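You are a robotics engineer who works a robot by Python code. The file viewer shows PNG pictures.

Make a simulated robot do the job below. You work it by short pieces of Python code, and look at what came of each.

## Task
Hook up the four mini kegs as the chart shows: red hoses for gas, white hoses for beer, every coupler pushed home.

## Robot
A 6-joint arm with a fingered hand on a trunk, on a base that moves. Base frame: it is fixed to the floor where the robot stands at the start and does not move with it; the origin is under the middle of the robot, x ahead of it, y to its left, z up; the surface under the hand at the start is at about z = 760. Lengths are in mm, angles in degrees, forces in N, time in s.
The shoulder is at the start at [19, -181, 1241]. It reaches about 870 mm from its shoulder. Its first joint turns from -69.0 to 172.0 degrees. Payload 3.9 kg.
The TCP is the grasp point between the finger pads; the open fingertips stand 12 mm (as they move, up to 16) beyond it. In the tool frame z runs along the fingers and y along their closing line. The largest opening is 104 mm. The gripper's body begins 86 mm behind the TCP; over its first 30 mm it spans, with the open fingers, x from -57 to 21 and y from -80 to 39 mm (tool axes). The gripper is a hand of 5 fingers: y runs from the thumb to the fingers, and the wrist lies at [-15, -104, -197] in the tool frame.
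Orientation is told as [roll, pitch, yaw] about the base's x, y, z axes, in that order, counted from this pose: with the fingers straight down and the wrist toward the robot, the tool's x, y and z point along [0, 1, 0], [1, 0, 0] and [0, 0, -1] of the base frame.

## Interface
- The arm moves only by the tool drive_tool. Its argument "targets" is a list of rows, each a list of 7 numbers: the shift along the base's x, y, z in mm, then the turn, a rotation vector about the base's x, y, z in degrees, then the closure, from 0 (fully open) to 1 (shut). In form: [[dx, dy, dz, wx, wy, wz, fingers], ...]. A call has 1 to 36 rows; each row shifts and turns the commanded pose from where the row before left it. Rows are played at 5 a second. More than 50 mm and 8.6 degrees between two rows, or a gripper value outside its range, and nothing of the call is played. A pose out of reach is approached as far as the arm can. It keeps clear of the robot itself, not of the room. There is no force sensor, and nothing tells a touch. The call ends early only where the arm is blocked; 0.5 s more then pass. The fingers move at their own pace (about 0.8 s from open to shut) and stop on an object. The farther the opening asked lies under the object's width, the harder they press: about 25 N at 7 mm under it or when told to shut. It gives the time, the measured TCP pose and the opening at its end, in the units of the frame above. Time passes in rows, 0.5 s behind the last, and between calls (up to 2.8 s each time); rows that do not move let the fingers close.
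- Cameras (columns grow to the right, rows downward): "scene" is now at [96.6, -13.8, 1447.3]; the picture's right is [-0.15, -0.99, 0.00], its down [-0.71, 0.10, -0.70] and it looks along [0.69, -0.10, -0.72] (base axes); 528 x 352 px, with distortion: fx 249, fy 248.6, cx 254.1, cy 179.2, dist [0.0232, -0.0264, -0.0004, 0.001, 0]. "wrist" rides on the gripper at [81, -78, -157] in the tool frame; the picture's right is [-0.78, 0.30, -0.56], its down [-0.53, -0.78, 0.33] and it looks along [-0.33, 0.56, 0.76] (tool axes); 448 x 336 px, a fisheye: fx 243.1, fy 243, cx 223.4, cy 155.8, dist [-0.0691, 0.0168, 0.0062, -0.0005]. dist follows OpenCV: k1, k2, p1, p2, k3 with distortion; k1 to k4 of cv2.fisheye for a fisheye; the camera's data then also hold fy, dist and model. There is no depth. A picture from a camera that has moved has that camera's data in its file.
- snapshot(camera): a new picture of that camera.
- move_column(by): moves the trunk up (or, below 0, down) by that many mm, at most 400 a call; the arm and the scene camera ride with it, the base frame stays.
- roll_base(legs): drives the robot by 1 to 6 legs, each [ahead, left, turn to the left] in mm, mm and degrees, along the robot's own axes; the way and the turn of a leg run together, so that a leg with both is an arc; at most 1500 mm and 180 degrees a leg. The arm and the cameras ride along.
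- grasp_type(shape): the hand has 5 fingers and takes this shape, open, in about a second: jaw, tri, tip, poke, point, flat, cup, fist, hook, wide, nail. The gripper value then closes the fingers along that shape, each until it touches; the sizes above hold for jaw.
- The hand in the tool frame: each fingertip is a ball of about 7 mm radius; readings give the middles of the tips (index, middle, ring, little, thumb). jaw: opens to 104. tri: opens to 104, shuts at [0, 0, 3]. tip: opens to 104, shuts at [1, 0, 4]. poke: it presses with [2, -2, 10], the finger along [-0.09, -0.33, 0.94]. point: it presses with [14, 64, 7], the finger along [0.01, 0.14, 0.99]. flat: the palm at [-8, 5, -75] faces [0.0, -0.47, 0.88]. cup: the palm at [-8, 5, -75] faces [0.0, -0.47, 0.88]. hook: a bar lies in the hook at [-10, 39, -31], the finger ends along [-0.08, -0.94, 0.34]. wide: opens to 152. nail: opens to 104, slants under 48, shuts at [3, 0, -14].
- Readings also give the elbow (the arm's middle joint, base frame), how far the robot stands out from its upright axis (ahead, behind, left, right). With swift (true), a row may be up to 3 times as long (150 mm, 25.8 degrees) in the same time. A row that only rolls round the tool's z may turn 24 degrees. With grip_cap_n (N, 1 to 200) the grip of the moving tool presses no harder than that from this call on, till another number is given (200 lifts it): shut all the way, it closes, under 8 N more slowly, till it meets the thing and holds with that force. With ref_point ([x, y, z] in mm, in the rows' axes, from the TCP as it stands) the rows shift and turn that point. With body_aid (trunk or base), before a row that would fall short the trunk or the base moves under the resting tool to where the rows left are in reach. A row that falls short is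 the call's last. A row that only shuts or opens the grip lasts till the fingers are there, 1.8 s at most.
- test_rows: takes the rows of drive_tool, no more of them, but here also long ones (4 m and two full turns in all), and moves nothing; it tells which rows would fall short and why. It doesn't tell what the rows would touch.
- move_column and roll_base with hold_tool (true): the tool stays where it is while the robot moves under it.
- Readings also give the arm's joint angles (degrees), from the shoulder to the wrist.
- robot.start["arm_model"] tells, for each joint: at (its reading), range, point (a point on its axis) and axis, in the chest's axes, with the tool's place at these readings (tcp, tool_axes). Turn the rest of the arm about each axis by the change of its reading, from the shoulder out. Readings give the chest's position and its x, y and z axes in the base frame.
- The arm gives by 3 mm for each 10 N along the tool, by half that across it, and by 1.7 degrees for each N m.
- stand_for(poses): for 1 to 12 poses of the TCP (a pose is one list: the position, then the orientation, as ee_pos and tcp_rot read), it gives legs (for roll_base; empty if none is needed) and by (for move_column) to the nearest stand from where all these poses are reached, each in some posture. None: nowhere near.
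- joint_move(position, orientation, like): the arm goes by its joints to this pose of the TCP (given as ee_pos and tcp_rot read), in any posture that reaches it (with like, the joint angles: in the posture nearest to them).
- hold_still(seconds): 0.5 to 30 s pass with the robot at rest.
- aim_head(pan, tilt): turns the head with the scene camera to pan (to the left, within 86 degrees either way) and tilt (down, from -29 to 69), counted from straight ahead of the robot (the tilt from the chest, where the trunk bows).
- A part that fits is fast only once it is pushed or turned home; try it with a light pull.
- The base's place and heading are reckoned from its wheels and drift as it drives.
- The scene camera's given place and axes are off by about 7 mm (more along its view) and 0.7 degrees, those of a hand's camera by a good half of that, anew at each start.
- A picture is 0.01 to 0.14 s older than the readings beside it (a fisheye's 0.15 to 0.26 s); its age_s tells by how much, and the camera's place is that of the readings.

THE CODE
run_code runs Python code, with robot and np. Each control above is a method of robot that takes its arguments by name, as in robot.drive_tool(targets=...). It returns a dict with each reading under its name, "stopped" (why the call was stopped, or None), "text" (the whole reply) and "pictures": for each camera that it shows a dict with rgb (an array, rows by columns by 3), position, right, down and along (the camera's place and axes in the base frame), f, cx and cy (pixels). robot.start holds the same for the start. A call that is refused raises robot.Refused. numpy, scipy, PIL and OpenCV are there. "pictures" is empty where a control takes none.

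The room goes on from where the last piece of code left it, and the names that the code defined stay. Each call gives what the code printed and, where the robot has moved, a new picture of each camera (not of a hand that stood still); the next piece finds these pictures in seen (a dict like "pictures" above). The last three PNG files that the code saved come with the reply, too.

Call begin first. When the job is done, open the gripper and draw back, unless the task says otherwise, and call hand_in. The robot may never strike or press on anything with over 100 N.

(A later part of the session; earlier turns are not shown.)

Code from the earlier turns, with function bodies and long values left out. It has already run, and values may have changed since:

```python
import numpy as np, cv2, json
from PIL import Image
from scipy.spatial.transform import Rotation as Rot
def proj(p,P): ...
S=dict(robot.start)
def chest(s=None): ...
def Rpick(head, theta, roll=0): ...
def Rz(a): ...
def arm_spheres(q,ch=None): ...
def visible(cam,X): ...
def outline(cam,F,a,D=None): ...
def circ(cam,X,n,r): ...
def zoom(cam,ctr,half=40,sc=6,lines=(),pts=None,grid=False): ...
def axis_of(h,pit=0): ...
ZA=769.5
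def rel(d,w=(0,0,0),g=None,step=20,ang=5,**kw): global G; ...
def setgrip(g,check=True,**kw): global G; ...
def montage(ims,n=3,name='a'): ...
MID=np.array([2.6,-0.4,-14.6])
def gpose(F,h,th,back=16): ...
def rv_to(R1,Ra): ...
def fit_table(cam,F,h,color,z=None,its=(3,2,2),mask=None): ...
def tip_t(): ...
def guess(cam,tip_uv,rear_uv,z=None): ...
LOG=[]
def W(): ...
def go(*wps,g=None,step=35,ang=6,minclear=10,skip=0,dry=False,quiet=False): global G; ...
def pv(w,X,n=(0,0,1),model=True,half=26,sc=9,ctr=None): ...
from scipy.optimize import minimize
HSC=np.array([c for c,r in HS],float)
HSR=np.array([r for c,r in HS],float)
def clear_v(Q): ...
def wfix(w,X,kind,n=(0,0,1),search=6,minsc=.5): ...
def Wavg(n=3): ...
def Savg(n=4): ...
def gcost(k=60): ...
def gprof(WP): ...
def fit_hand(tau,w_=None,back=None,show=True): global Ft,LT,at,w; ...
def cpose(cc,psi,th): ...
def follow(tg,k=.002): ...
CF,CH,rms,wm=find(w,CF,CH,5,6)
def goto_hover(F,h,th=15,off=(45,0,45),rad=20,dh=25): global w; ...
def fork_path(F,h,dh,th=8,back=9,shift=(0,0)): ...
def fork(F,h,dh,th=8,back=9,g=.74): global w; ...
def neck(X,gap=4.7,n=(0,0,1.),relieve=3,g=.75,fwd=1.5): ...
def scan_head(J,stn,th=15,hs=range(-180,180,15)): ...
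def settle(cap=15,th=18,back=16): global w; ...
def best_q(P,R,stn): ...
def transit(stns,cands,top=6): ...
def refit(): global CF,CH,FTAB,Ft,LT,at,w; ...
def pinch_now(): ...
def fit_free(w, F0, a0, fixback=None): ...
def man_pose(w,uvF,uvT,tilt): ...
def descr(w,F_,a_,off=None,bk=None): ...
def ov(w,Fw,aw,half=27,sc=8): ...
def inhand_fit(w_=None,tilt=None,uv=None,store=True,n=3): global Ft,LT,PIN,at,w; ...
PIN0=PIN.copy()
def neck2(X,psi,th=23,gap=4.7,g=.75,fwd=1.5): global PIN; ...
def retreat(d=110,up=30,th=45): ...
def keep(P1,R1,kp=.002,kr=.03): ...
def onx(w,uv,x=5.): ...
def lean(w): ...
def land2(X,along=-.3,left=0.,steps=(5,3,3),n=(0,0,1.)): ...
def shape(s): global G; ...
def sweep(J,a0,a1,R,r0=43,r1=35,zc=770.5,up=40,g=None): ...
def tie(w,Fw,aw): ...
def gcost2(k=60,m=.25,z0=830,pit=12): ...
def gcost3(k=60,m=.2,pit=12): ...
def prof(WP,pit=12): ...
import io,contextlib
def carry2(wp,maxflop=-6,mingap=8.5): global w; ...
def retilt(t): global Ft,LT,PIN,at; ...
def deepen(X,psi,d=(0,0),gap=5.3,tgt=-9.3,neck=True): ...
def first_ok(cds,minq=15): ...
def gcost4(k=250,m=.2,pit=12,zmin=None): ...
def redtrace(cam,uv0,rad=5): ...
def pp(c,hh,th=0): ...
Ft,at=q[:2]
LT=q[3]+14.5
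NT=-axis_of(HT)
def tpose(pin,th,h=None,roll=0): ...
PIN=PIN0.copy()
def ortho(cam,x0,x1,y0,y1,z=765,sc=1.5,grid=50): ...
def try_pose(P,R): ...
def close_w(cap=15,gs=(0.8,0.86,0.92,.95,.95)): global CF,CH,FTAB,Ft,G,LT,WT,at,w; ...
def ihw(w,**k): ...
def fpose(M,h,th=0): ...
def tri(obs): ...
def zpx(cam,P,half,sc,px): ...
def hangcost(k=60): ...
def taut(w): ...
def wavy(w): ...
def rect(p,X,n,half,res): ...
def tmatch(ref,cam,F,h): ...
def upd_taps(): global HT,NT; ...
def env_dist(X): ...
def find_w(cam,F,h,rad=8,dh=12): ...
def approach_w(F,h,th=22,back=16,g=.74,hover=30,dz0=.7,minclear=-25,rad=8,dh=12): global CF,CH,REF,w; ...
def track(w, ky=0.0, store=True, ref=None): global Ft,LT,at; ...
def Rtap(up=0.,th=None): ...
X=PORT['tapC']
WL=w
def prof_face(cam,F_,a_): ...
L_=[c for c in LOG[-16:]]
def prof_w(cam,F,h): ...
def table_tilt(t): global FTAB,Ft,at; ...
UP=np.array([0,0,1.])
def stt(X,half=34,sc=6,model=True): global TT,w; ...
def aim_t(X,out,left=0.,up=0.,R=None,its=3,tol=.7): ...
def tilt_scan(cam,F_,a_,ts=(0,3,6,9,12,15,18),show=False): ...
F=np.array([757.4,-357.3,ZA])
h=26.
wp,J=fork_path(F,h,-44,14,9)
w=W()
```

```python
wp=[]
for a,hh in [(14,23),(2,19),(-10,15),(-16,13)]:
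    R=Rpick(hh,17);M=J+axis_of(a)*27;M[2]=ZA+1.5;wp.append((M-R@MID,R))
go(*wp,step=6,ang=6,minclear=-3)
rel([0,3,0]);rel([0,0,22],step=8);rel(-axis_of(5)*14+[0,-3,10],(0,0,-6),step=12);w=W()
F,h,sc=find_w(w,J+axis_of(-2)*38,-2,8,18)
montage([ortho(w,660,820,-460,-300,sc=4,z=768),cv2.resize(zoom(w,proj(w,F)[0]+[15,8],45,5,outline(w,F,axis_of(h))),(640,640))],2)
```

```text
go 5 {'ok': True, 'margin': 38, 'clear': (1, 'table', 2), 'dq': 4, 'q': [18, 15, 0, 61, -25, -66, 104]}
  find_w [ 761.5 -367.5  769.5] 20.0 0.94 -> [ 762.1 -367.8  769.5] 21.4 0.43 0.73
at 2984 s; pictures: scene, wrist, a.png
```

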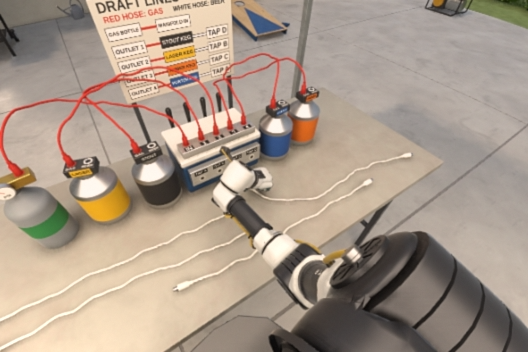

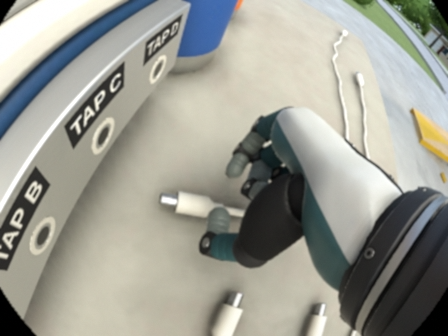

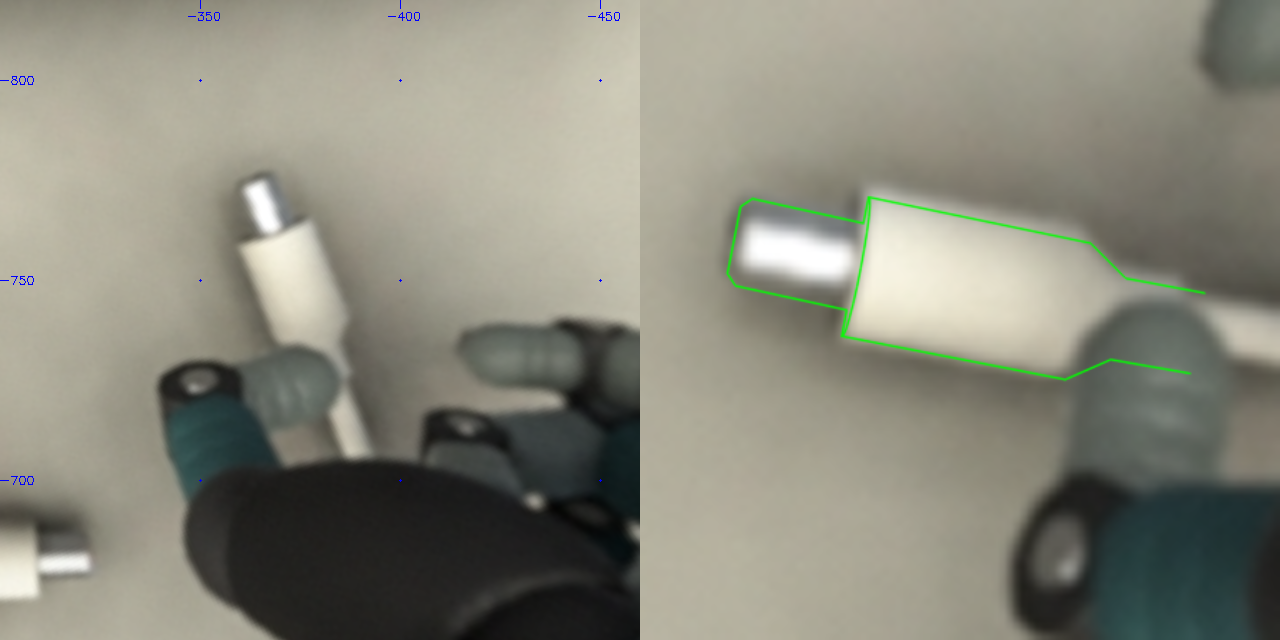

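```python
ims,ok=approach_w(np.array([762,-367.8,ZA]),21,th=18,rad=4,dh=6,minclear=0);print(ok)
if ok:
    pre=w;ims.append(close_w(15));FT0=FTAB
    Image.fromarray(np.hstack([prof_w(pre,CF,CH),prof_face(WT,*FT0)])).save('b.png')
montage(ims,4)
```

```text
find_w [ 762.1 -367.6  769.5] 19.2 0.93 -> [ 762.4 -368.   769.5] 21.3 0.42 0.74
  match [ 762.5 -367.9  769.5] 20.4 0.97
  match [ 762.1 -368.7  769.5] 18.9 0.97
  rest [ 0.6  0.2 -0.4]
True
  closed [19.4 -1.  -8.2] yaw -2.7 pitch 17.9 0.97 L 32.1 [[4.1, 11.8, -14.5], [3.1, -13.9, -15.9]] 12.0
at 2992 s; pictures: scene, wrist, b.png, a.png
```

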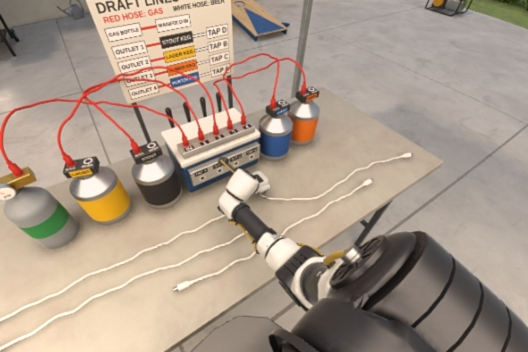

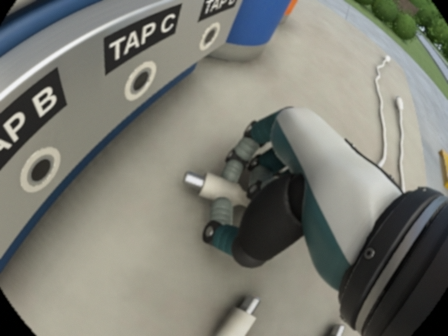

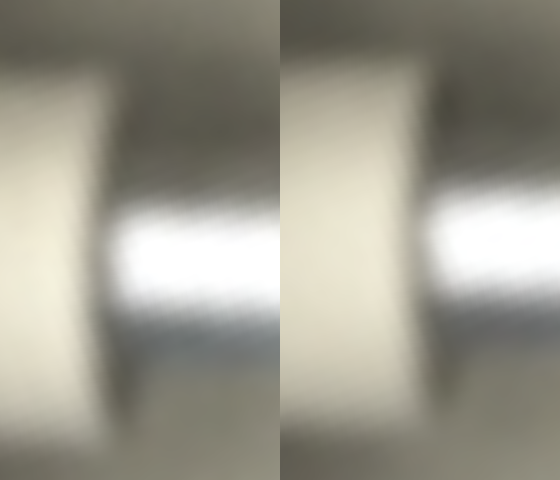

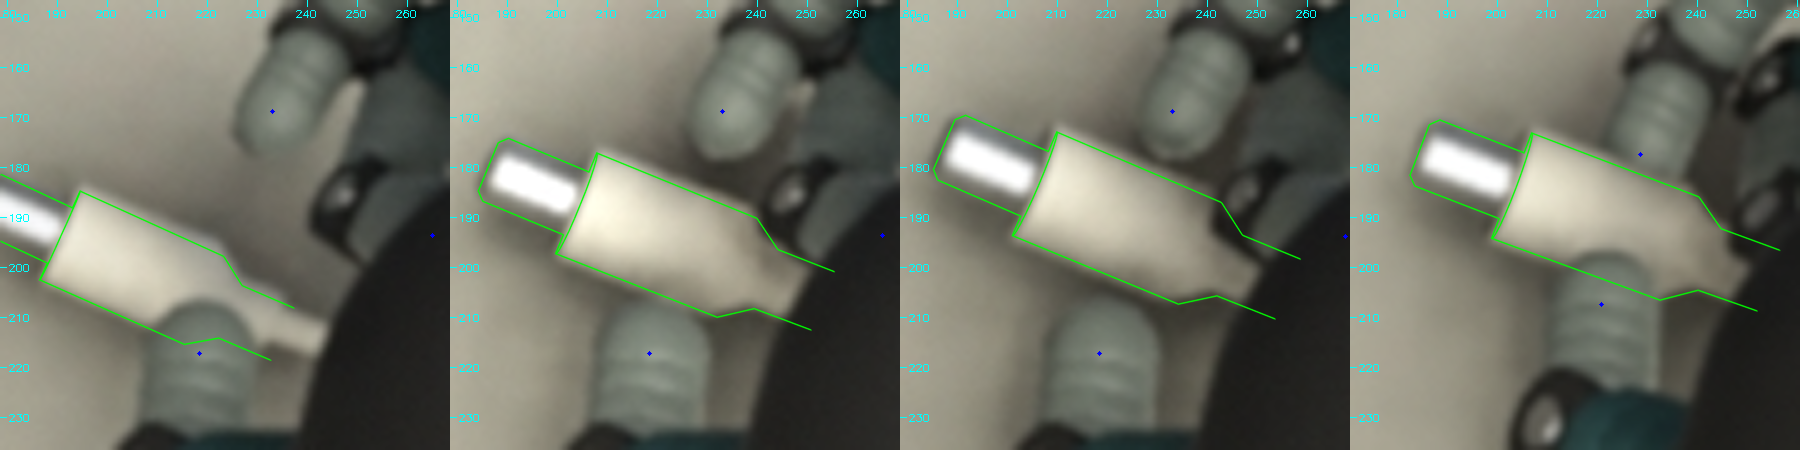

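```python
def rim(cam,F_,a_):
    c=cam['R'].T@(cam['position']-cam['P']);l=(F_-c)/np.linalg.norm(F_-c);e=np.cross(l,a_);e/=np.linalg.norm(e)
    s=np.arange(-5,3,.05);t=np.arange(-7,7.01,.25);Sg,Tg=np.meshgrid(s,t);uv=proj(cam,cam['P']+(F_+Sg.reshape(-1,1)*a_+Tg.reshape(-1,1)*e)@cam['R'].T)
    from scipy.ndimage import map_coordinates
    g=cam['rgb'].astype(float).mean(2);I=map_coordinates(g,[uv[:,1],uv[:,0]],order=3).reshape(Sg.shape)
    d=-np.gradient(I,axis=1);k=np.argmax(d,1);ed=s[k];wt=np.minimum(d.max(1)/np.median(d.max(1)),1.2)
    A=np.c_[np.ones(len(t)),t,-8.35*np.sqrt(1-(t/8.35)**2)];x=np.linalg.lstsq(A*wt[:,None],ed*wt,rcond=None)[0]
    mid=I[np.abs(t)<1.6].mean(0);b=mid[s<-3].mean();gap=(b-mid[(s>-2.5)&(s<2.5)].min())/b
    return round(float(np.degrees(np.arcsin(np.clip(x[2],-1,1)))),1),round(float(gap),2),round(float(np.degrees(np.arcsin(-a_@l))),1)
def rim_w(cam,F,h): return rim(cam,cam['R'].T@(F-cam['P']),cam['R'].T@axis_of(h))
print('(rim tilt, dark gap, geometric tilt)')
for c in LOG[-6:]:
    F_,h_,sc=tmatch(REF,c,CF,CH);print(c['P'].round(),rim_w(c,F_,h_),round(sc,2))
for c in L_[7:13]:
    F_,h_,sc=tmatch(REF,c,np.array([758.5,-368,ZA]),5.5);print(c['P'].round(),rim_w(c,F_,h_),round(sc,2))
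F_=np.array([19.2,-.3,-9.3]);a_=np.array([.925,-.03,.379]);print('WL',rim(WL,F_,a_/np.linalg.norm(a_)))
```

```text
(rim tilt, dark gap, geometric tilt)
[ 751. -361.  778.] (16.3, 0.34, 7.0) 0.94
[ 735. -383.  786.] (16.6, 0.21, 4.6) 0.99
[ 743. -375.  785.] (13.0, 0.16, 1.3) 1.0
[ 750. -373.  762.] (17.2, 0.22, 4.4) 0.97
[ 749. -373.  755.] (15.2, 0.31, 4.1) 0.97
[ 749. -373.  756.] (16.5, 0.24, 4.7) 0.97
[ 744. -371.  786.] (12.8, 0.06, 0.8) 0.97
[ 739. -369.  784.] (2.5, 0.02, -1.7) 0.98
[ 746. -369.  763.] (6.9, 0.05, 1.0) 0.93
[ 745. -369.  757.] (11.2, 0.11, 0.5) 0.95
[ 745. -369.  757.] (10.3, 0.12, 0.8) 0.95
[ 746. -370.  754.] (17.5, 0.33, 0.9) 0.94
WL (18.2, 0.38, 0.6)
at 2992 s; pictures: none, as the robot has not moved
```

```python
ims=[];rel([-6,0,30],step=10);w=Wavg(3);ims.append(track(w));print(rim(w,Ft,at))
rel([0,6,50],step=10);w=Wavg(3);ims.append(track(w));print(rim(w,Ft,at))
ref1=(w,Ft.copy(),at.copy())
R=Rz(5)@Rtap(th=19);go((X+NT*24-R@tip_t(),R),step=8,ang=3,minclear=5);w=Wavg(3);ims.append(track(w,store=False));print(rim(w,Ft,at))
w2=wfix(w,X,'t',NT);ims.append(cv2.resize(pv(w2,X,NT,half=40,sc=6,ctr=(185,175)),(420,420)))
montage(ims,4)
```

```text
track dpitch -0.4 slide -0.1 dy 0.0 score 0.98 tip [33.2 -1.6 -4. ] gap 11.4
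(14.7, 0.29, 5.1)
   track dpitch -2.7 slide 0.1 dy 0.1 score 0.94 tip [33.7 -1.5 -5.2] gap 11.3
(14.6, 0.3, 7.2)
go 4 {'ok': True, 'margin': 36, 'clear': (35, 'panel', 3), 'dq': 4, 'q': [21, 14, 0, 71, -26, -79, 104]}
   track dpitch -2.9 slide -0.0 dy 0.2 score 0.94 tip [33.6 -1.5 -5.3] gap 11.2
(17.2, 0.33, 7.2)
   wrist ring [155.9 160.4] 0.76 [0.5 0.2 0. ]
at 2997 s; pictures: scene, wrist, a.png
```

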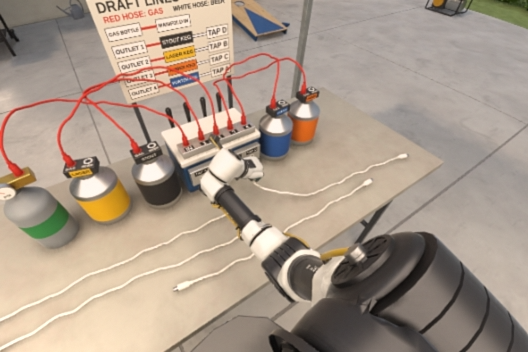

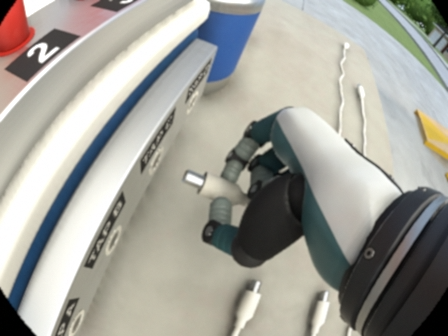

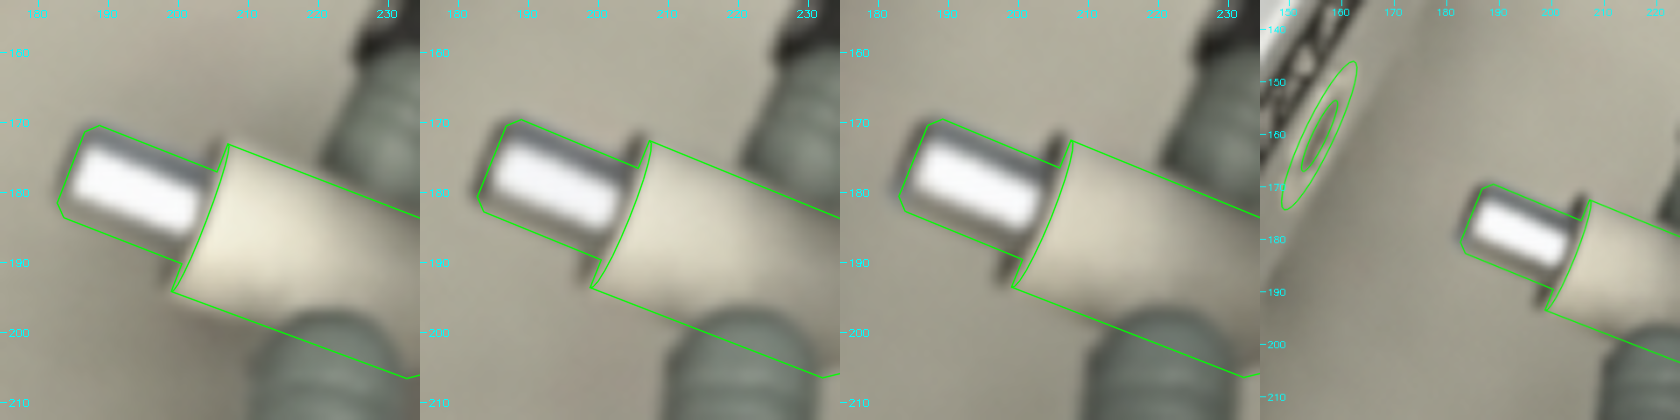

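```python
DX=np.array([.2,.1,0.]);R=Rz(2)@Rtap(th=17.5)
go((X+NT*10-R@tip_t(),R),step=6,ang=3,minclear=5,quiet=True);w=Wavg(2);ims=[cv2.resize(track(w),(408,408))]
ims.append(aim_t(X,4,left=.2,up=.4))
for d in (5,3):
    rel(-NT*d,step=3);ims.append(stt(X))
montage(ims,4)
```

```text
track dpitch -2.9 slide -0.1 dy 0.3 score 0.91 tip [33.6 -1.3 -5.3] gap 11.2
tip out,left,up [ 9.1 -0.7 -0.6] | pinch [41.  -1.2 -1.1] gap 11.2 [4.1, 11.8, -14.5] [3.4, -14.5, -14.5]
tip out,left,up [ 4.7 -0.7  1.4] | pinch [36.6 -1.2  0.9] gap 11.2 [4.1, 11.8, -14.5] [3.4, -14.5, -14.5]
tip out,left,up [4.1 0.3 0.7] | pinch [36.  -0.2  0.3] gap 11.2 [4.1, 11.8, -14.5] [5.2, -13.8, -15.1]
tip out,left,up [0.2 0.9 0.2] | pinch [32.1  0.5 -0.3] gap 11.1 [4.1, 11.8, -14.5] [5.2, -13.8, -15.1]
tip out,left,up [-0.3 -0.3 -1.7] | pinch [31.6 -0.7 -2.1] gap 11.2 [4.1, 11.8, -14.5] [4.1, -14.3, -16.0]
at 3005 s; pictures: scene, wrist, a.png
```

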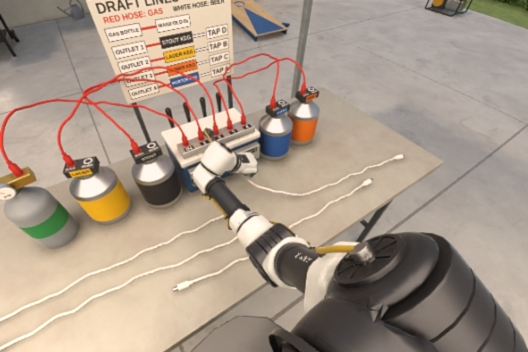

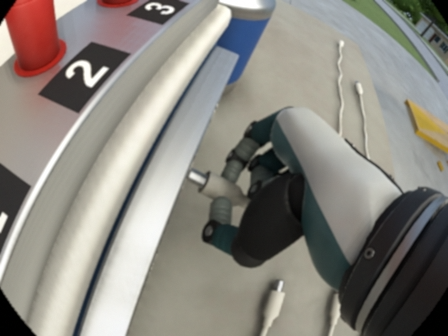

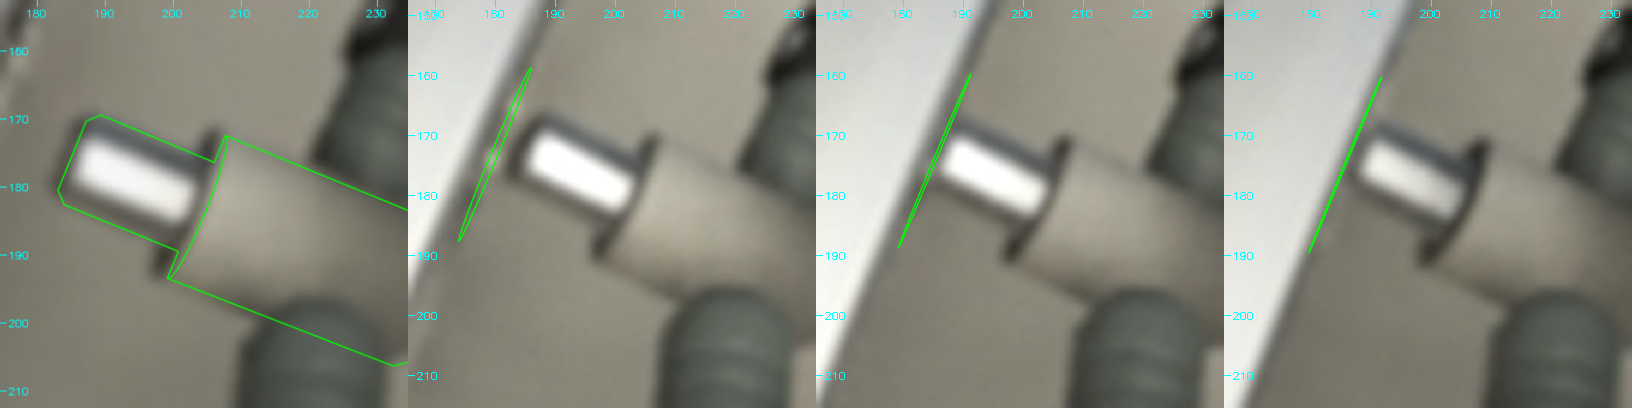

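```python
def track2(w,kp=0.,ky=1.,store=True):
    # change since the last tracked picture TR: turn about the pinch with shares kp of pitch and ky of yaw
    global Ft,at,LT,TR
    w0,F0,a0=TR
    c=w0['R'].T@(w0['position']-w0['P']);Sg,Tg=np.meshgrid(np.arange(-4,13.1,.5),np.arange(-6,6.1,.5))
    def samp(cam,F_,a_):
        l=(F_-c)/np.linalg.norm(F_-c);e=np.cross(l,a_);e/=np.linalg.norm(e)
        uv=proj(cam,cam['P']+(F_+Sg.reshape(-1,1)*a_+Tg.reshape(-1,1)*e)@cam['R'].T).astype(np.float32);g=cam['rgb'].astype(np.float32).mean(2)
        v=cv2.remap(g,uv[:,:1],uv[:,1:],cv2.INTER_CUBIC).ravel();v=v-v.mean();return v/np.linalg.norm(v)
    T=samp(w0,F0,a0);pv_=F0-a0*((F0-PIN0)@a0);ny=np.cross(a0,[0,1,0]);ny/=np.linalg.norm(ny)
    def ps(x):
        Rr=Rot.from_rotvec(np.array([0,kp*x[0],0])+ny*ky*x[0],degrees=True).as_matrix();a_=Rr@a0;return pv_+Rr@(F0-pv_)+a_*x[1]+np.array([0,x[2],0]),a_
    f=lambda x:-(T@samp(w,*ps(x)))+.01*x[2]**2
    best=min([np.array([p,s_,0.]) for p in range(-14,15,2) for s_ in (-3,-1.5,0,1.5,3)],key=f)
    o=minimize(f,best,method='Nelder-Mead',options=dict(initial_simplex=best+np.r_[np.zeros((1,3)),np.diag([1.,.5,.3])],xatol=.03,fatol=1e-4))
    F_,a_=ps(o.x);print('   track2 turn %.1f slide %.1f dy %.1f score %.2f'%(*o.x,-o.fun),'tip',(F_+a_*14.5).round(1),'pitch %.1f yaw %.1f'%(np.degrees(np.arcsin(a_[2])),np.degrees(np.arctan2(a_[1],a_[0]))),'rim',rim(w,F_,a_),'gap',S['finger_gap'])
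    if store and -o.fun>.8: Ft,at=F_,a_;LT=np.linalg.norm(tip_t()-PIN)
    return zoom(w,(205,183),34,6,outline(w,w['P']+w['R']@F_,w['R']@a_),None,True)
TR=([c for c in LOG[-8:] if True][-6],Ft.copy(),at.copy())
for c in LOG[-6:]: print(c['P'].round(1),c['tips'][0],c['tips'][4]);track2(c,store=False)
rel(NT*13+UP*1,step=4);w=Wavg(3);ims=[track2(w,store=False)];print(S['fingertips'])
montage(ims,1)
```

```text
[ 776.8 -357.3  826.2] [4.1, 11.8, -14.5] [3.4, -14.5, -14.5]
   track2 turn 0.0 slide 0.0 dy 0.0 score 1.00 tip [33.6 -1.3 -5.3] pitch 15.0 yaw -2.7 rim (16.1, 0.31, 7.3) gap 11.2
[ 776.7 -357.4  826.1] [4.1, 11.8, -14.5] [3.4, -14.5, -14.5]
   track2 turn 0.0 slide 0.0 dy -0.0 score 1.00 tip [33.6 -1.3 -5.3] pitch 15.0 yaw -2.7 rim (16.6, 0.31, 7.3) gap 11.2
[ 781.1 -356.9  828.1] [4.1, 11.8, -14.5] [3.4, -14.5, -14.5]
   track2 turn -0.0 slide 0.0 dy 0.0 score 1.00 tip [33.6 -1.3 -5.3] pitch 15.0 yaw -2.7 rim (17.7, 0.3, 7.3) gap 11.2
[ 781.6 -355.9  827.4] [4.1, 11.8, -14.5] [5.2, -13.8, -15.1]
   track2 turn 4.6 slide 0.8 dy 0.0 score 1.00 tip [34.3  1.3 -5.1] pitch 15.0 yaw 2.1 rim (16.4, 0.3, 5.1) gap 11.2
[ 785.5 -354.9  826.8] [4.1, 11.8, -14.5] [5.2, -13.8, -15.1]
   track2 turn 4.4 slide -0.0 dy 0.0 score 1.00 tip [33.6  1.1 -5.3] pitch 15.0 yaw 1.9 rim (18.3, 0.3, 5.4) gap 11.2
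[ 786. -356.  825.] [4.1, 11.8, -14.5] [4.1, -14.3, -16.0]
   track2 turn 4.9 slide -1.2 dy -0.1 score 0.97 tip [32.4  1.3 -5.6] pitch 15.0 yaw 2.5 rim (17.5, 0.51, 5.5) gap 11.2
   track2 turn 3.7 slide 0.3 dy 0.0 score 1.00 tip [33.9  0.7 -5.2] pitch 15.1 yaw 1.1 rim (19.1, 0.28, 5.6) gap 11.1
[[4.1, 11.8, -14.5], [-8.9, -1.9, -59.5], [-25.1, -5.4, -64.9], [-38.0, -6.3, -71.8], [4.7, -13.8, -16.1]]
at 3006 s; pictures: scene, wrist, a.png
```

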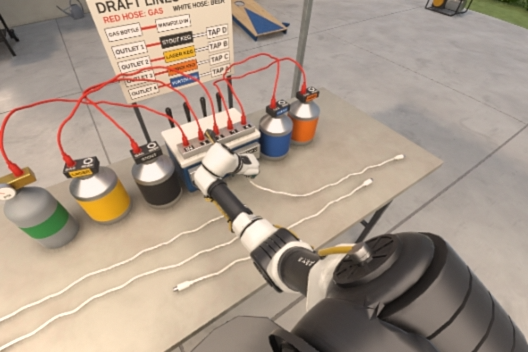

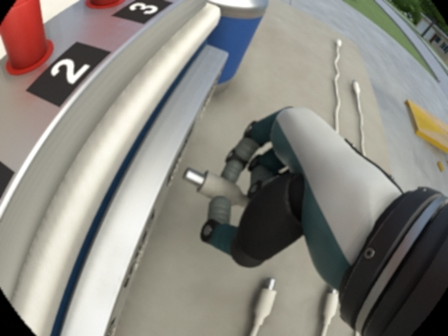

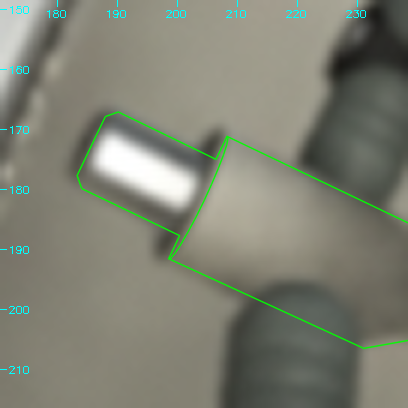

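```python
def stt(X,half=34,sc=6,model=True,tr=False):
    global w,TT
    w=dict(W())
    if tr: track2(w)
    w['P']=w['P']+DX;w['position']=w['position']+DX
    B=np.array([NT,np.cross(UP,-NT),UP]);TT=B@(w['P']+w['R']@tip_t()-X);pn=B@(w['P']+w['R']@PIN-X)
    print('tip out,left,up',TT.round(1),'| pinch',pn.round(1),'gap',S['finger_gap'],S['fingertips'][0],S['fingertips'][4])
    return zoom(w,(200,182),half,sc,[circ(w,X,NT,11.5)] if model else (),None,True)
def aim_t(X,out,left=0.,up=0.,R=None,its=4,tol=.7):
    for i in range(its+1):
        im=stt(X,tr=True);e=np.array([out,left,up])-TT
        if i==its or (np.hypot(e[1],e[2])<tol and abs(e[0])<1.5): break
        rel(NT*e[0]+np.cross(UP,-NT)*e[1]+UP*e[2],rv_to(R,w['R']) if (i==0 and R is not None) else (0,0,0),step=6)
    return im
track2(w);R=Rtap(th=17.5)
ims=[aim_t(X,4,left=0,up=.3,R=R)]
for d in (5,3):
    rel(-NT*d,step=3);ims.append(stt(X))
montage(ims,3)
```

```text
track2 turn 3.7 slide 0.3 dy 0.0 score 1.00 tip [33.9  0.7 -5.2] pitch 15.1 yaw 1.1 rim (19.1, 0.28, 5.6) gap 11.1
   track2 turn 3.6 slide 0.3 dy 0.0 score 1.00 tip [33.9  0.7 -5.2] pitch 15.1 yaw 1.1 rim (17.1, 0.28, 5.6) gap 11.1
tip out,left,up [ 8.8 -1.4  1.9] | pinch [41.   0.2  1.5] gap 11.1 [4.1, 11.8, -14.5] [4.7, -13.8, -16.1]
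   track2 turn 3.7 slide 0.4 dy 0.0 score 1.00 tip [33.9  0.7 -5.2] pitch 15.1 yaw 1.2 rim (19.1, 0.31, 5.6) gap 11.1
tip out,left,up [ 2.2  0.7 -0.6] | pinch [34.5  1.1 -0.7] gap 11.1 [4.1, 11.8, -14.5] [4.7, -13.8, -16.1]
   track2 turn 3.7 slide 0.4 dy -0.0 score 1.00 tip [33.9  0.7 -5.2] pitch 15.1 yaw 1.2 rim (19.2, 0.31, 5.6) gap 11.1
tip out,left,up [ 4.5 -0.2 -0. ] | pinch [36.8  0.2 -0.2] gap 11.1 [4.1, 11.8, -14.5] [4.7, -13.8, -16.1]
tip out,left,up [-0.2  0.1  0.6] | pinch [32.   0.5  0.4] gap 10.6 [3.5, 12.3, -14.3] [3.7, -14.1, -15.0]
tip out,left,up [-1.9 -0.9  0.1] | pinch [30.4 -0.5 -0.1] gap 10.5 [3.5, 12.3, -14.3] [3.1, -14.5, -14.1]
at 3011 s; pictures: scene, wrist, a.png
```

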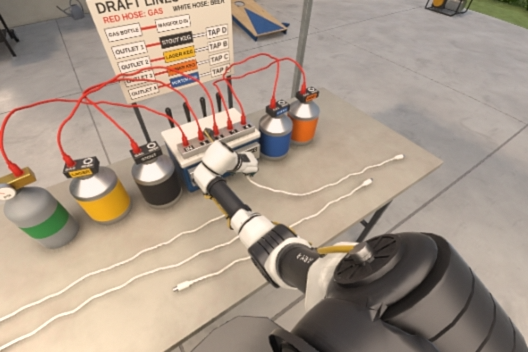

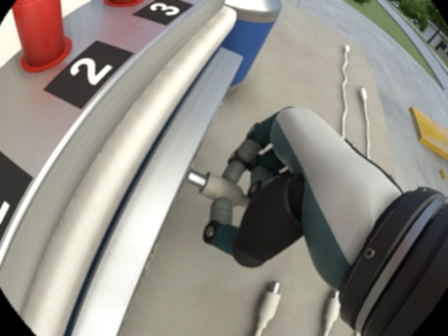

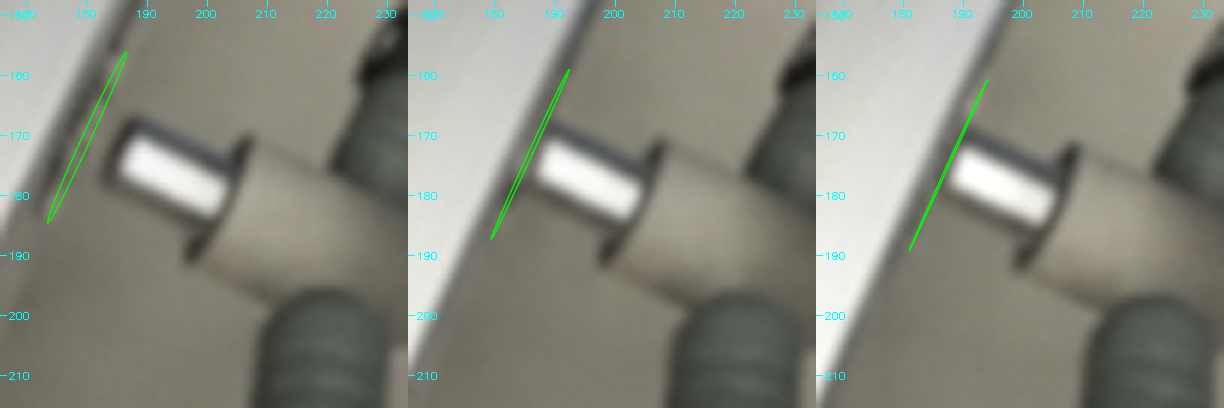

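```python
B=np.array([NT,np.cross(UP,-NT),UP]);sv=(Ft.copy(),at.copy())
for i,c in list(enumerate(LOG))[-48:]:
    t=B@(c['P']+c['R']@np.array([34,0,-5.])-X)
    if t[0]<5.5 and abs(t[2])<15:
        with contextlib.redirect_stdout(io.StringIO()) as f: track2(c)
        sc=f.getvalue().split('score')[1][:5]
        print(i,'tip',(B@(c['P']+c['R']@tip_t()-X)).round(1),'pinch',(B@(c['P']+c['R']@PIN0-X)).round(1),sc,'rim',rim(c,Ft,at))
Ft,at=sv
```

```text
946 tip [ 4.2 -2.6 -4.5] pinch [34.9 -0.3 -5. ]  0.99 rim (18.0, 0.39, 7.7)
947 tip [ 0.5 -2.7 -4.1] pinch [30.5 -0.4 -4.6]  0.97 rim (20.5, 0.43, 8.0)
948 tip [ 0.4 -2.9 -5.5] pinch [29.1 -0.8 -5.9]  0.84 rim (17.1, 0.46, 8.7)
949 tip [-0.9 -3.  -4.3] pinch [27.8 -0.8 -4.7]  0.68 rim (16.0, 0.45, 8.7)
952 tip [ 3.8 -3.2 -6.8] pinch [34.9  1.4 -7.4]  0.99 rim (18.8, 0.33, 5.8)
953 tip [ 4.9 -2.9 -7.7] pinch [36.   1.7 -8.3]  0.99 rim (18.4, 0.33, 5.7)
954 tip [ 2.9 -3.4 -9.6] pinch [ 33.    1.4 -10.1]  0.98 rim (20.4, 0.39, 5.9)
955 tip [ 2.3 -4.9 -9.2] pinch [31.4  0.4 -9.6]  0.97 rim (17.6, 0.45, 5.8)
970 tip [ 4.9 -0.8  1.4] pinch [36.8 -1.2  0.9]  1.00 rim (17.7, 0.3, 7.3)
971 tip [ 3.6 -2.4  0.8] pinch [36.2 -0.3  0.3]  1.00 rim (16.4, 0.3, 5.1)
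972 tip [ 0.4 -1.6  0.2] pinch [32.3  0.4 -0.3]  1.00 rim (18.3, 0.3, 5.4)
973 tip [ 1.2 -3.  -1.8] pinch [31.8 -0.8 -2.1]  0.97 rim (17.5, 0.51, 5.5)
976 tip [ 2.5  0.6 -0.6] pinch [34.8  1.1 -0.7]  1.00 rim (19.1, 0.31, 5.6)
977 tip [ 4.7 -0.3 -0. ] pinch [37.   0.2 -0.2]  1.00 rim (19.2, 0.31, 5.6)
978 tip [ 0.8 -0.   0.6] pinch [32.2  0.4  0.4]  1.00 rim (20.3, 0.3, 5.8)
979 tip [ 0.1 -0.4  0. ] pinch [30.6 -0.5 -0.1]  0.99 rim (17.2, 0.4, 6.6)
at 3011 s; pictures: none, as the robot has not moved
```

```python
ims=[]
for d in (UP*2-NT*1,-UP*2,-UP*2.5,UP*2.5):
    rel(d,step=2);ims.append(stt(X));
    with contextlib.redirect_stdout(io.StringIO()) as f: track2(LOG[-1],store=False)
    print(f.getvalue().strip())
montage(ims,4)
```

```text
tip out,left,up [-1.2 -0.5  1.3] | pinch [31.  -0.   1.2] gap 10.5 [3.5, 12.3, -14.3] [1.8, -13.7, -14.6]
track2 turn 1.1 slide -1.7 dy -0.1 score 0.99 tip [31.9 -0.8 -5.7] pitch 15.0 yaw -1.5 rim (14.7, 0.34, 7.4) gap 10.5
tip out,left,up [-2.6 -0.5  0. ] | pinch [29.7  0.  -0.1] gap 10.5 [3.5, 12.3, -14.3] [1.8, -13.7, -14.6]
track2 turn 1.7 slide -2.1 dy -0.1 score 0.99 tip [31.5 -0.5 -5.8] pitch 15.1 yaw -0.9 rim (17.5, 0.42, 7.3) gap 10.5
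tip out,left,up [-2.4 -0.1 -2.6] | pinch [29.9  0.4 -2.8] gap 10.6 [3.5, 12.3, -14.3] [1.8, -13.7, -14.6]
track2 turn 4.2 slide -2.2 dy -0.1 score 0.96 tip [31.4  0.8 -5.9] pitch 15.0 yaw 1.6 rim (17.9, 0.51, 6.2) gap 10.6
tip out,left,up [-1.7 -0.8 -0.7] | pinch [30.6 -0.3 -0.9] gap 10.5 [3.5, 12.3, -14.3] [1.8, -13.7, -14.6]
track2 turn 1.7 slide -1.9 dy -0.1 score 0.99 tip [31.8 -0.5 -5.8] pitch 15.1 yaw -1.0 rim (17.4, 0.42, 7.2) gap 10.5
at 3016 s; pictures: scene, wrist, a.png
```

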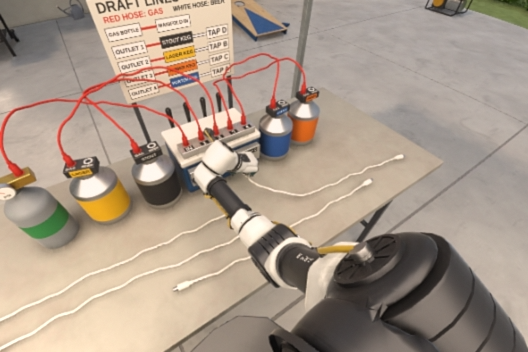

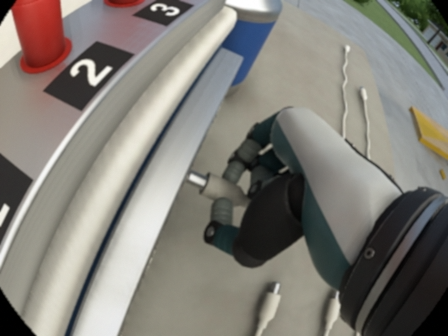

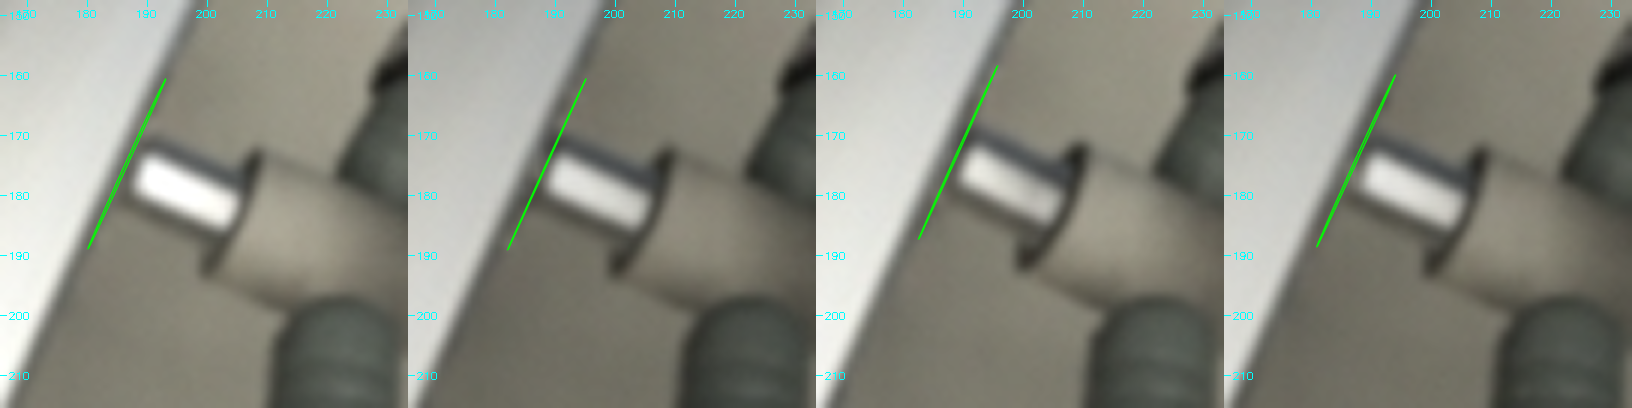

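```python
rel(NT*16,step=4);w=Wavg(3);track2(w)
cams=[c for c in LOG[-62:] if c['P'][0]>650]
Fc=np.array([682,-309,ZA]);obs=[];seenp=[]
for c in cams:
    uv=proj(c,np.array([Fc,Fc-axis_of(-87)*40,Fc+axis_of(-87)*15]))
    if not ((uv[:,0]>8)&(uv[:,0]<440)&(uv[:,1]>8)&(uv[:,1]<330)).all() or not all(visible(c,x)[0] for x in (Fc,Fc-axis_of(-87)*35)): continue
    if any(np.linalg.norm(c['position']-p)<15 for p in seenp): continue
    F_,h_,rms,wm=fit_table(c,Fc,-87,'w',its=(4,3,2,2))
    seenp.append(c['position']);d=(F_-c['position']);d/=-d[2];obs.append((F_,d,rms,wm,c,h_));print(c['position'].round(),F_.round(1),round(h_,1),round(rms,2),round(wm,2),d.round(2))
g=[o for o in obs if o[2]<.45 and o[3]>.55]
A=np.vstack([np.c_[np.eye(2),o[1][:2]] for o in g]);bb=np.concatenate([o[0][:2] for o in g]);x=np.linalg.lstsq(A,bb,rcond=None)[0];print(x,(A@x-bb).round(1))
montage([zoom(o[4],proj(o[4],o[0])[0],30,5,outline(o[4],o[0],axis_of(o[5]))) for o in obs],6)
```

```text
track2 turn 3.1 slide -0.9 dy -0.1 score 1.00 tip [32.8  0.3 -5.5] pitch 15.1 yaw 0.5 rim (17.3, 0.35, 6.3) gap 10.5
[ 637. -325. 1034.] [ 682.  -309.2  769.5] -86.6 0.26 0.89 [ 0.17  0.06 -1.  ]
[ 666. -360. 1016.] [ 681.8 -308.9  769.5] -86.5 0.22 0.91 [ 0.06  0.21 -1.  ]
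[ 652. -313.  979.] [ 682.3 -309.8  769.5] -86.5 0.25 0.92 [ 0.14  0.01 -1.  ]
[ 637. -366.  983.] [ 682.4 -309.7  769.5] -87.1 0.27 0.92 [ 0.21  0.27 -1.  ]
[ 766. -279. 1015.] [ 680.5 -309.3  769.5] -87.3 0.33 0.78 [-0.35 -0.12 -1.  ]
[ 775. -277. 1002.] [ 681.9 -308.6  769.5] -86.7 0.42 0.76 [-0.4  -0.13 -1.  ]
[ 793. -279.  998.] [ 680.7 -309.2  769.5] -87.2 0.57 0.73 [-0.49 -0.13 -1.  ]
[ 810. -279.  998.] [ 680.8 -309.2  769.5] -88.0 0.61 0.72 [-0.57 -0.13 -1.  ]
[ 681.84140069 -309.286709      0.97597   ] [-0.  -0.1  0.1 -0.2 -0.3  0.6 -0.4  0.7  1.  -0.1 -0.5 -0.9]
at 3018 s; pictures: scene, wrist, a.png
```

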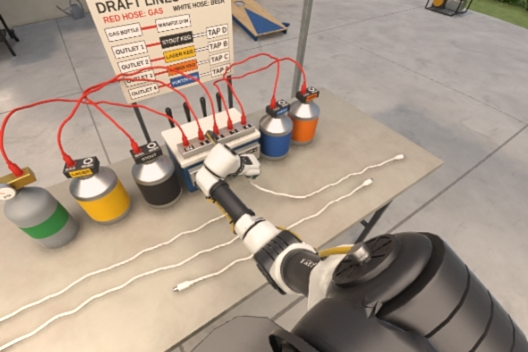

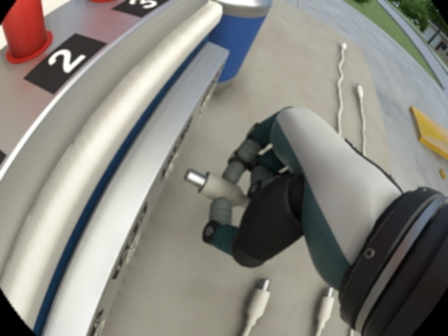

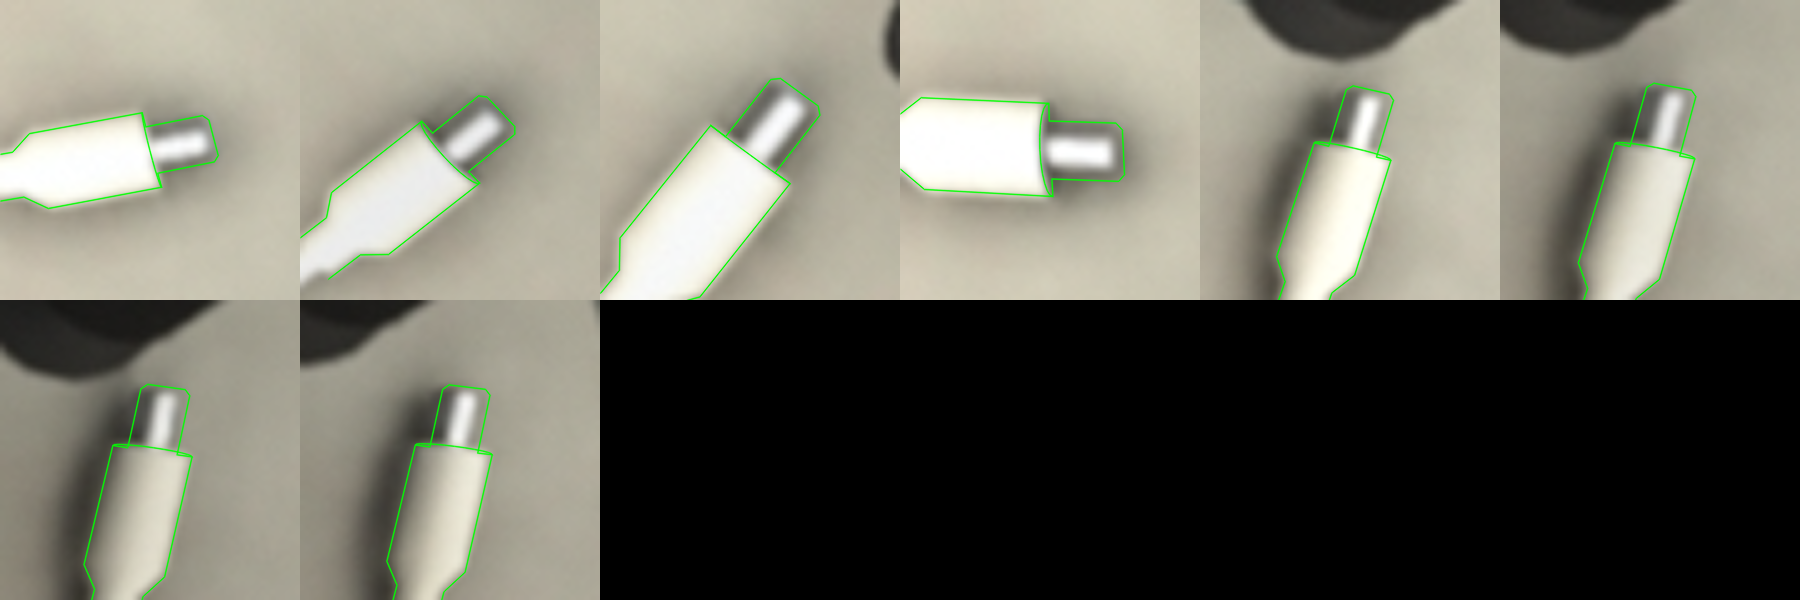

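```python
def qtrack(c,**k):
    with contextlib.redirect_stdout(io.StringIO()) as f: im=track2(c,**k)
    return float(f.getvalue().split('score')[1][:5])
def tstate(X,tr=True):
    global w,TT
    w=W();sc=qtrack(w) if tr else 0
    TT=np.array([NT,np.cross(UP,-NT),UP])@(w['P']+DX+w['R']@tip_t()-X);return sc
def tmove(e,step=4): rel(NT*e[0]+np.cross(UP,-NT)*e[1]+UP*e[2],step=step)
def probe(X,s,lat=0.,push=2.8):
    tg=np.array([2.5,.45*s+.89*lat,.89*s-.45*lat])
    for i in range(5):
        tstate(X);e=tg-TT
        if np.hypot(e[1],e[2])<.55 and abs(e[0])<1.2: break
        tmove(e*(1 if i<1 else .75))
    t0=TT.copy();r0=rim(w,Ft,at)[1];d=TT[0]+push;tmove([-d,0,0],step=2.5);sc=tstate(X);t1=TT.copy();im=zoom(w,(200,182),30,5,(),None,True)
    ok=t1[0]<-1.2
    print('probe s=%.1f from'%s,t0.round(1),r0,'to',t1.round(1),rim(w,Ft,at)[1],'score',sc,'gap',S['finger_gap'],'IN?' if ok else '')
    if not ok: tmove([d+1,0,0])
    return ok,im
ims=[]
for s_ in (-1.3,-2.6,1.6,-3.9,3.):
    ok,im=probe(X,s_);ims.append(im)
    if ok or S['finger_gap']<9.6: break
montage(ims,5)
```

```text
probe s=-1.3 from [ 3.5 -0.5 -1.2] 0.38 to [-1.   0.1 -1. ] 0.49 score 0.98 gap 11.1 
probe s=-2.6 from [ 2.4 -2.  -2.7] 0.42 to [-1.5 -1.6 -2.3] 0.37 score 0.99 gap 11.6 IN?
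at 3031 s; pictures: scene, wrist, a.png
```

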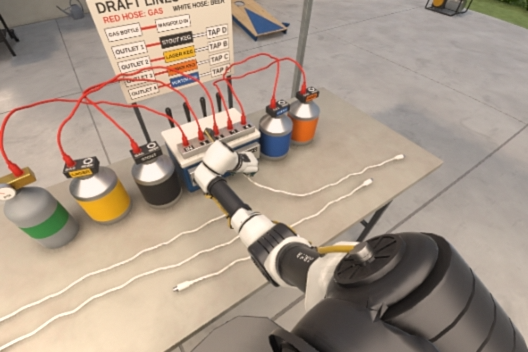

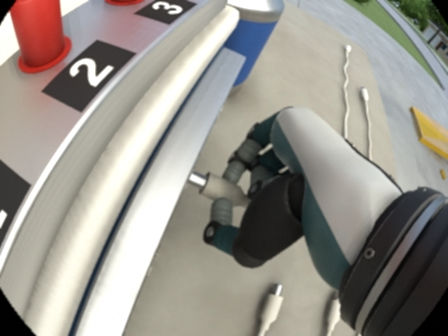

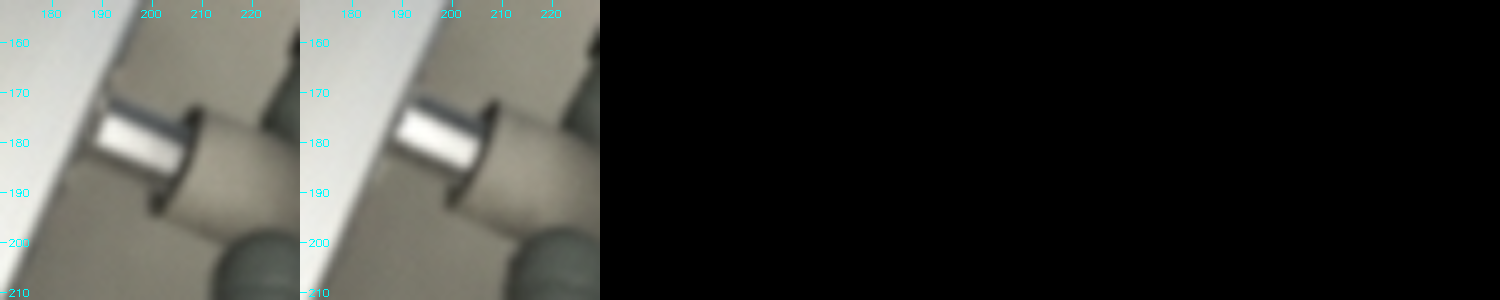

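```python
ims=[]
for d in (2.5,2.5,2.5):
    tmove([-d,0,0],step=2.5);ims.append(stt(X,model=False))
montage(ims,3)
```

```text
tip out,left,up [-2.7 -0.3 -2.9] | pinch [27.4 -0.8 -3. ] gap 11.5 [3.5, 12.3, -14.3] [2.9, -14.0, -16.1]
tip out,left,up [-3.7 -1.3 -3. ] | pinch [26.4 -1.7 -3.1] gap 11.5 [3.5, 12.3, -14.3] [2.1, -13.9, -15.9]
tip out,left,up [-4.5 -1.6 -2.9] | pinch [25.7 -2.1 -3. ] gap 11.6 [3.5, 12.3, -14.3] [2.1, -13.9, -15.9]
at 3034 s; pictures: scene, wrist, a.png
```

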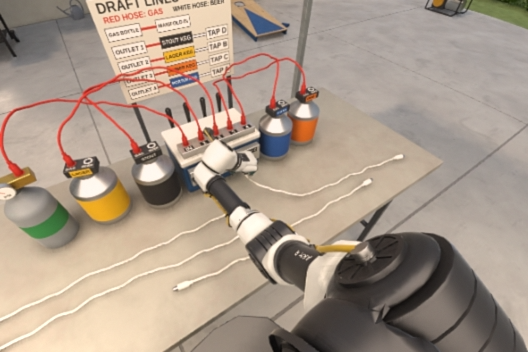

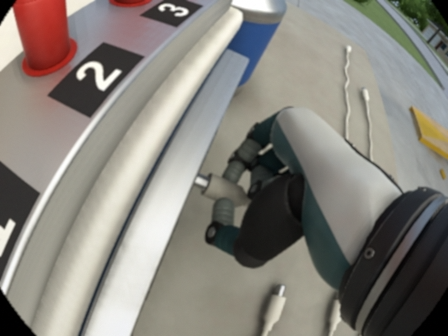

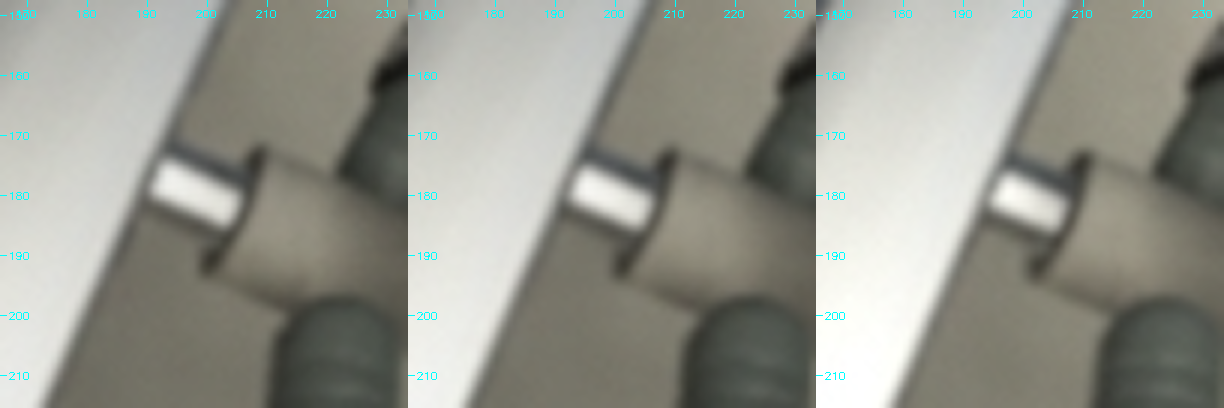

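```python
ims=[]
for e in ([0,1.2,2],[0,1,2],[0,-1,-1.5]):
    tmove(e,step=2);ims.append(stt(X,model=False))
montage(ims,3)
```

```text
tip out,left,up [-6.5 -0.1 -0.5] | pinch [23.6 -0.6 -0.6] gap 11.5 [3.5, 12.3, -14.3] [2.1, -13.9, -15.9]
tip out,left,up [-7.   1.   0.7] | pinch [23.1  0.5  0.7] gap 11.4 [3.5, 12.3, -14.3] [3.5, -13.6, -15.9]
tip out,left,up [-7.9  0.1  0.1] | pinch [22.2 -0.4  0.1] gap 11.4 [3.5, 12.3, -14.3] [3.5, -13.6, -15.9]
at 3038 s; pictures: scene, wrist, a.png
```

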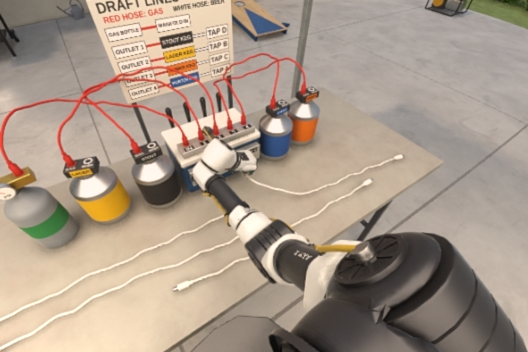

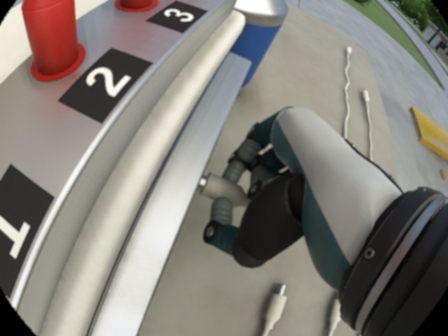

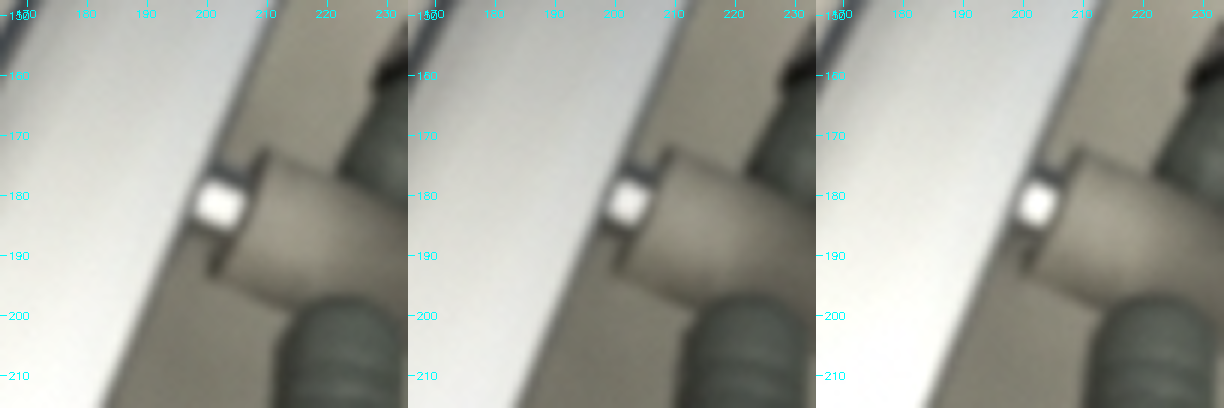

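```python
ims=[]
for d in (2.5,2.5):
    tmove([-d,0,0],step=2.5);ims.append(stt(X,model=False))
    if TT[0]<-10.3: break
montage(ims,2)
```

```text
tip out,left,up [-8.6  0.  -0.1] | pinch [21.6 -0.4 -0.2] gap 11.4 [3.5, 12.3, -14.3] [2.6, -14.2, -16.2]
tip out,left,up [-9.2 -0.6 -0.2] | pinch [20.9 -1.1 -0.3] gap 11.5 [3.5, 12.3, -14.3] [2.6, -14.2, -16.2]
at 3040 s; pictures: scene, wrist, a.png
```

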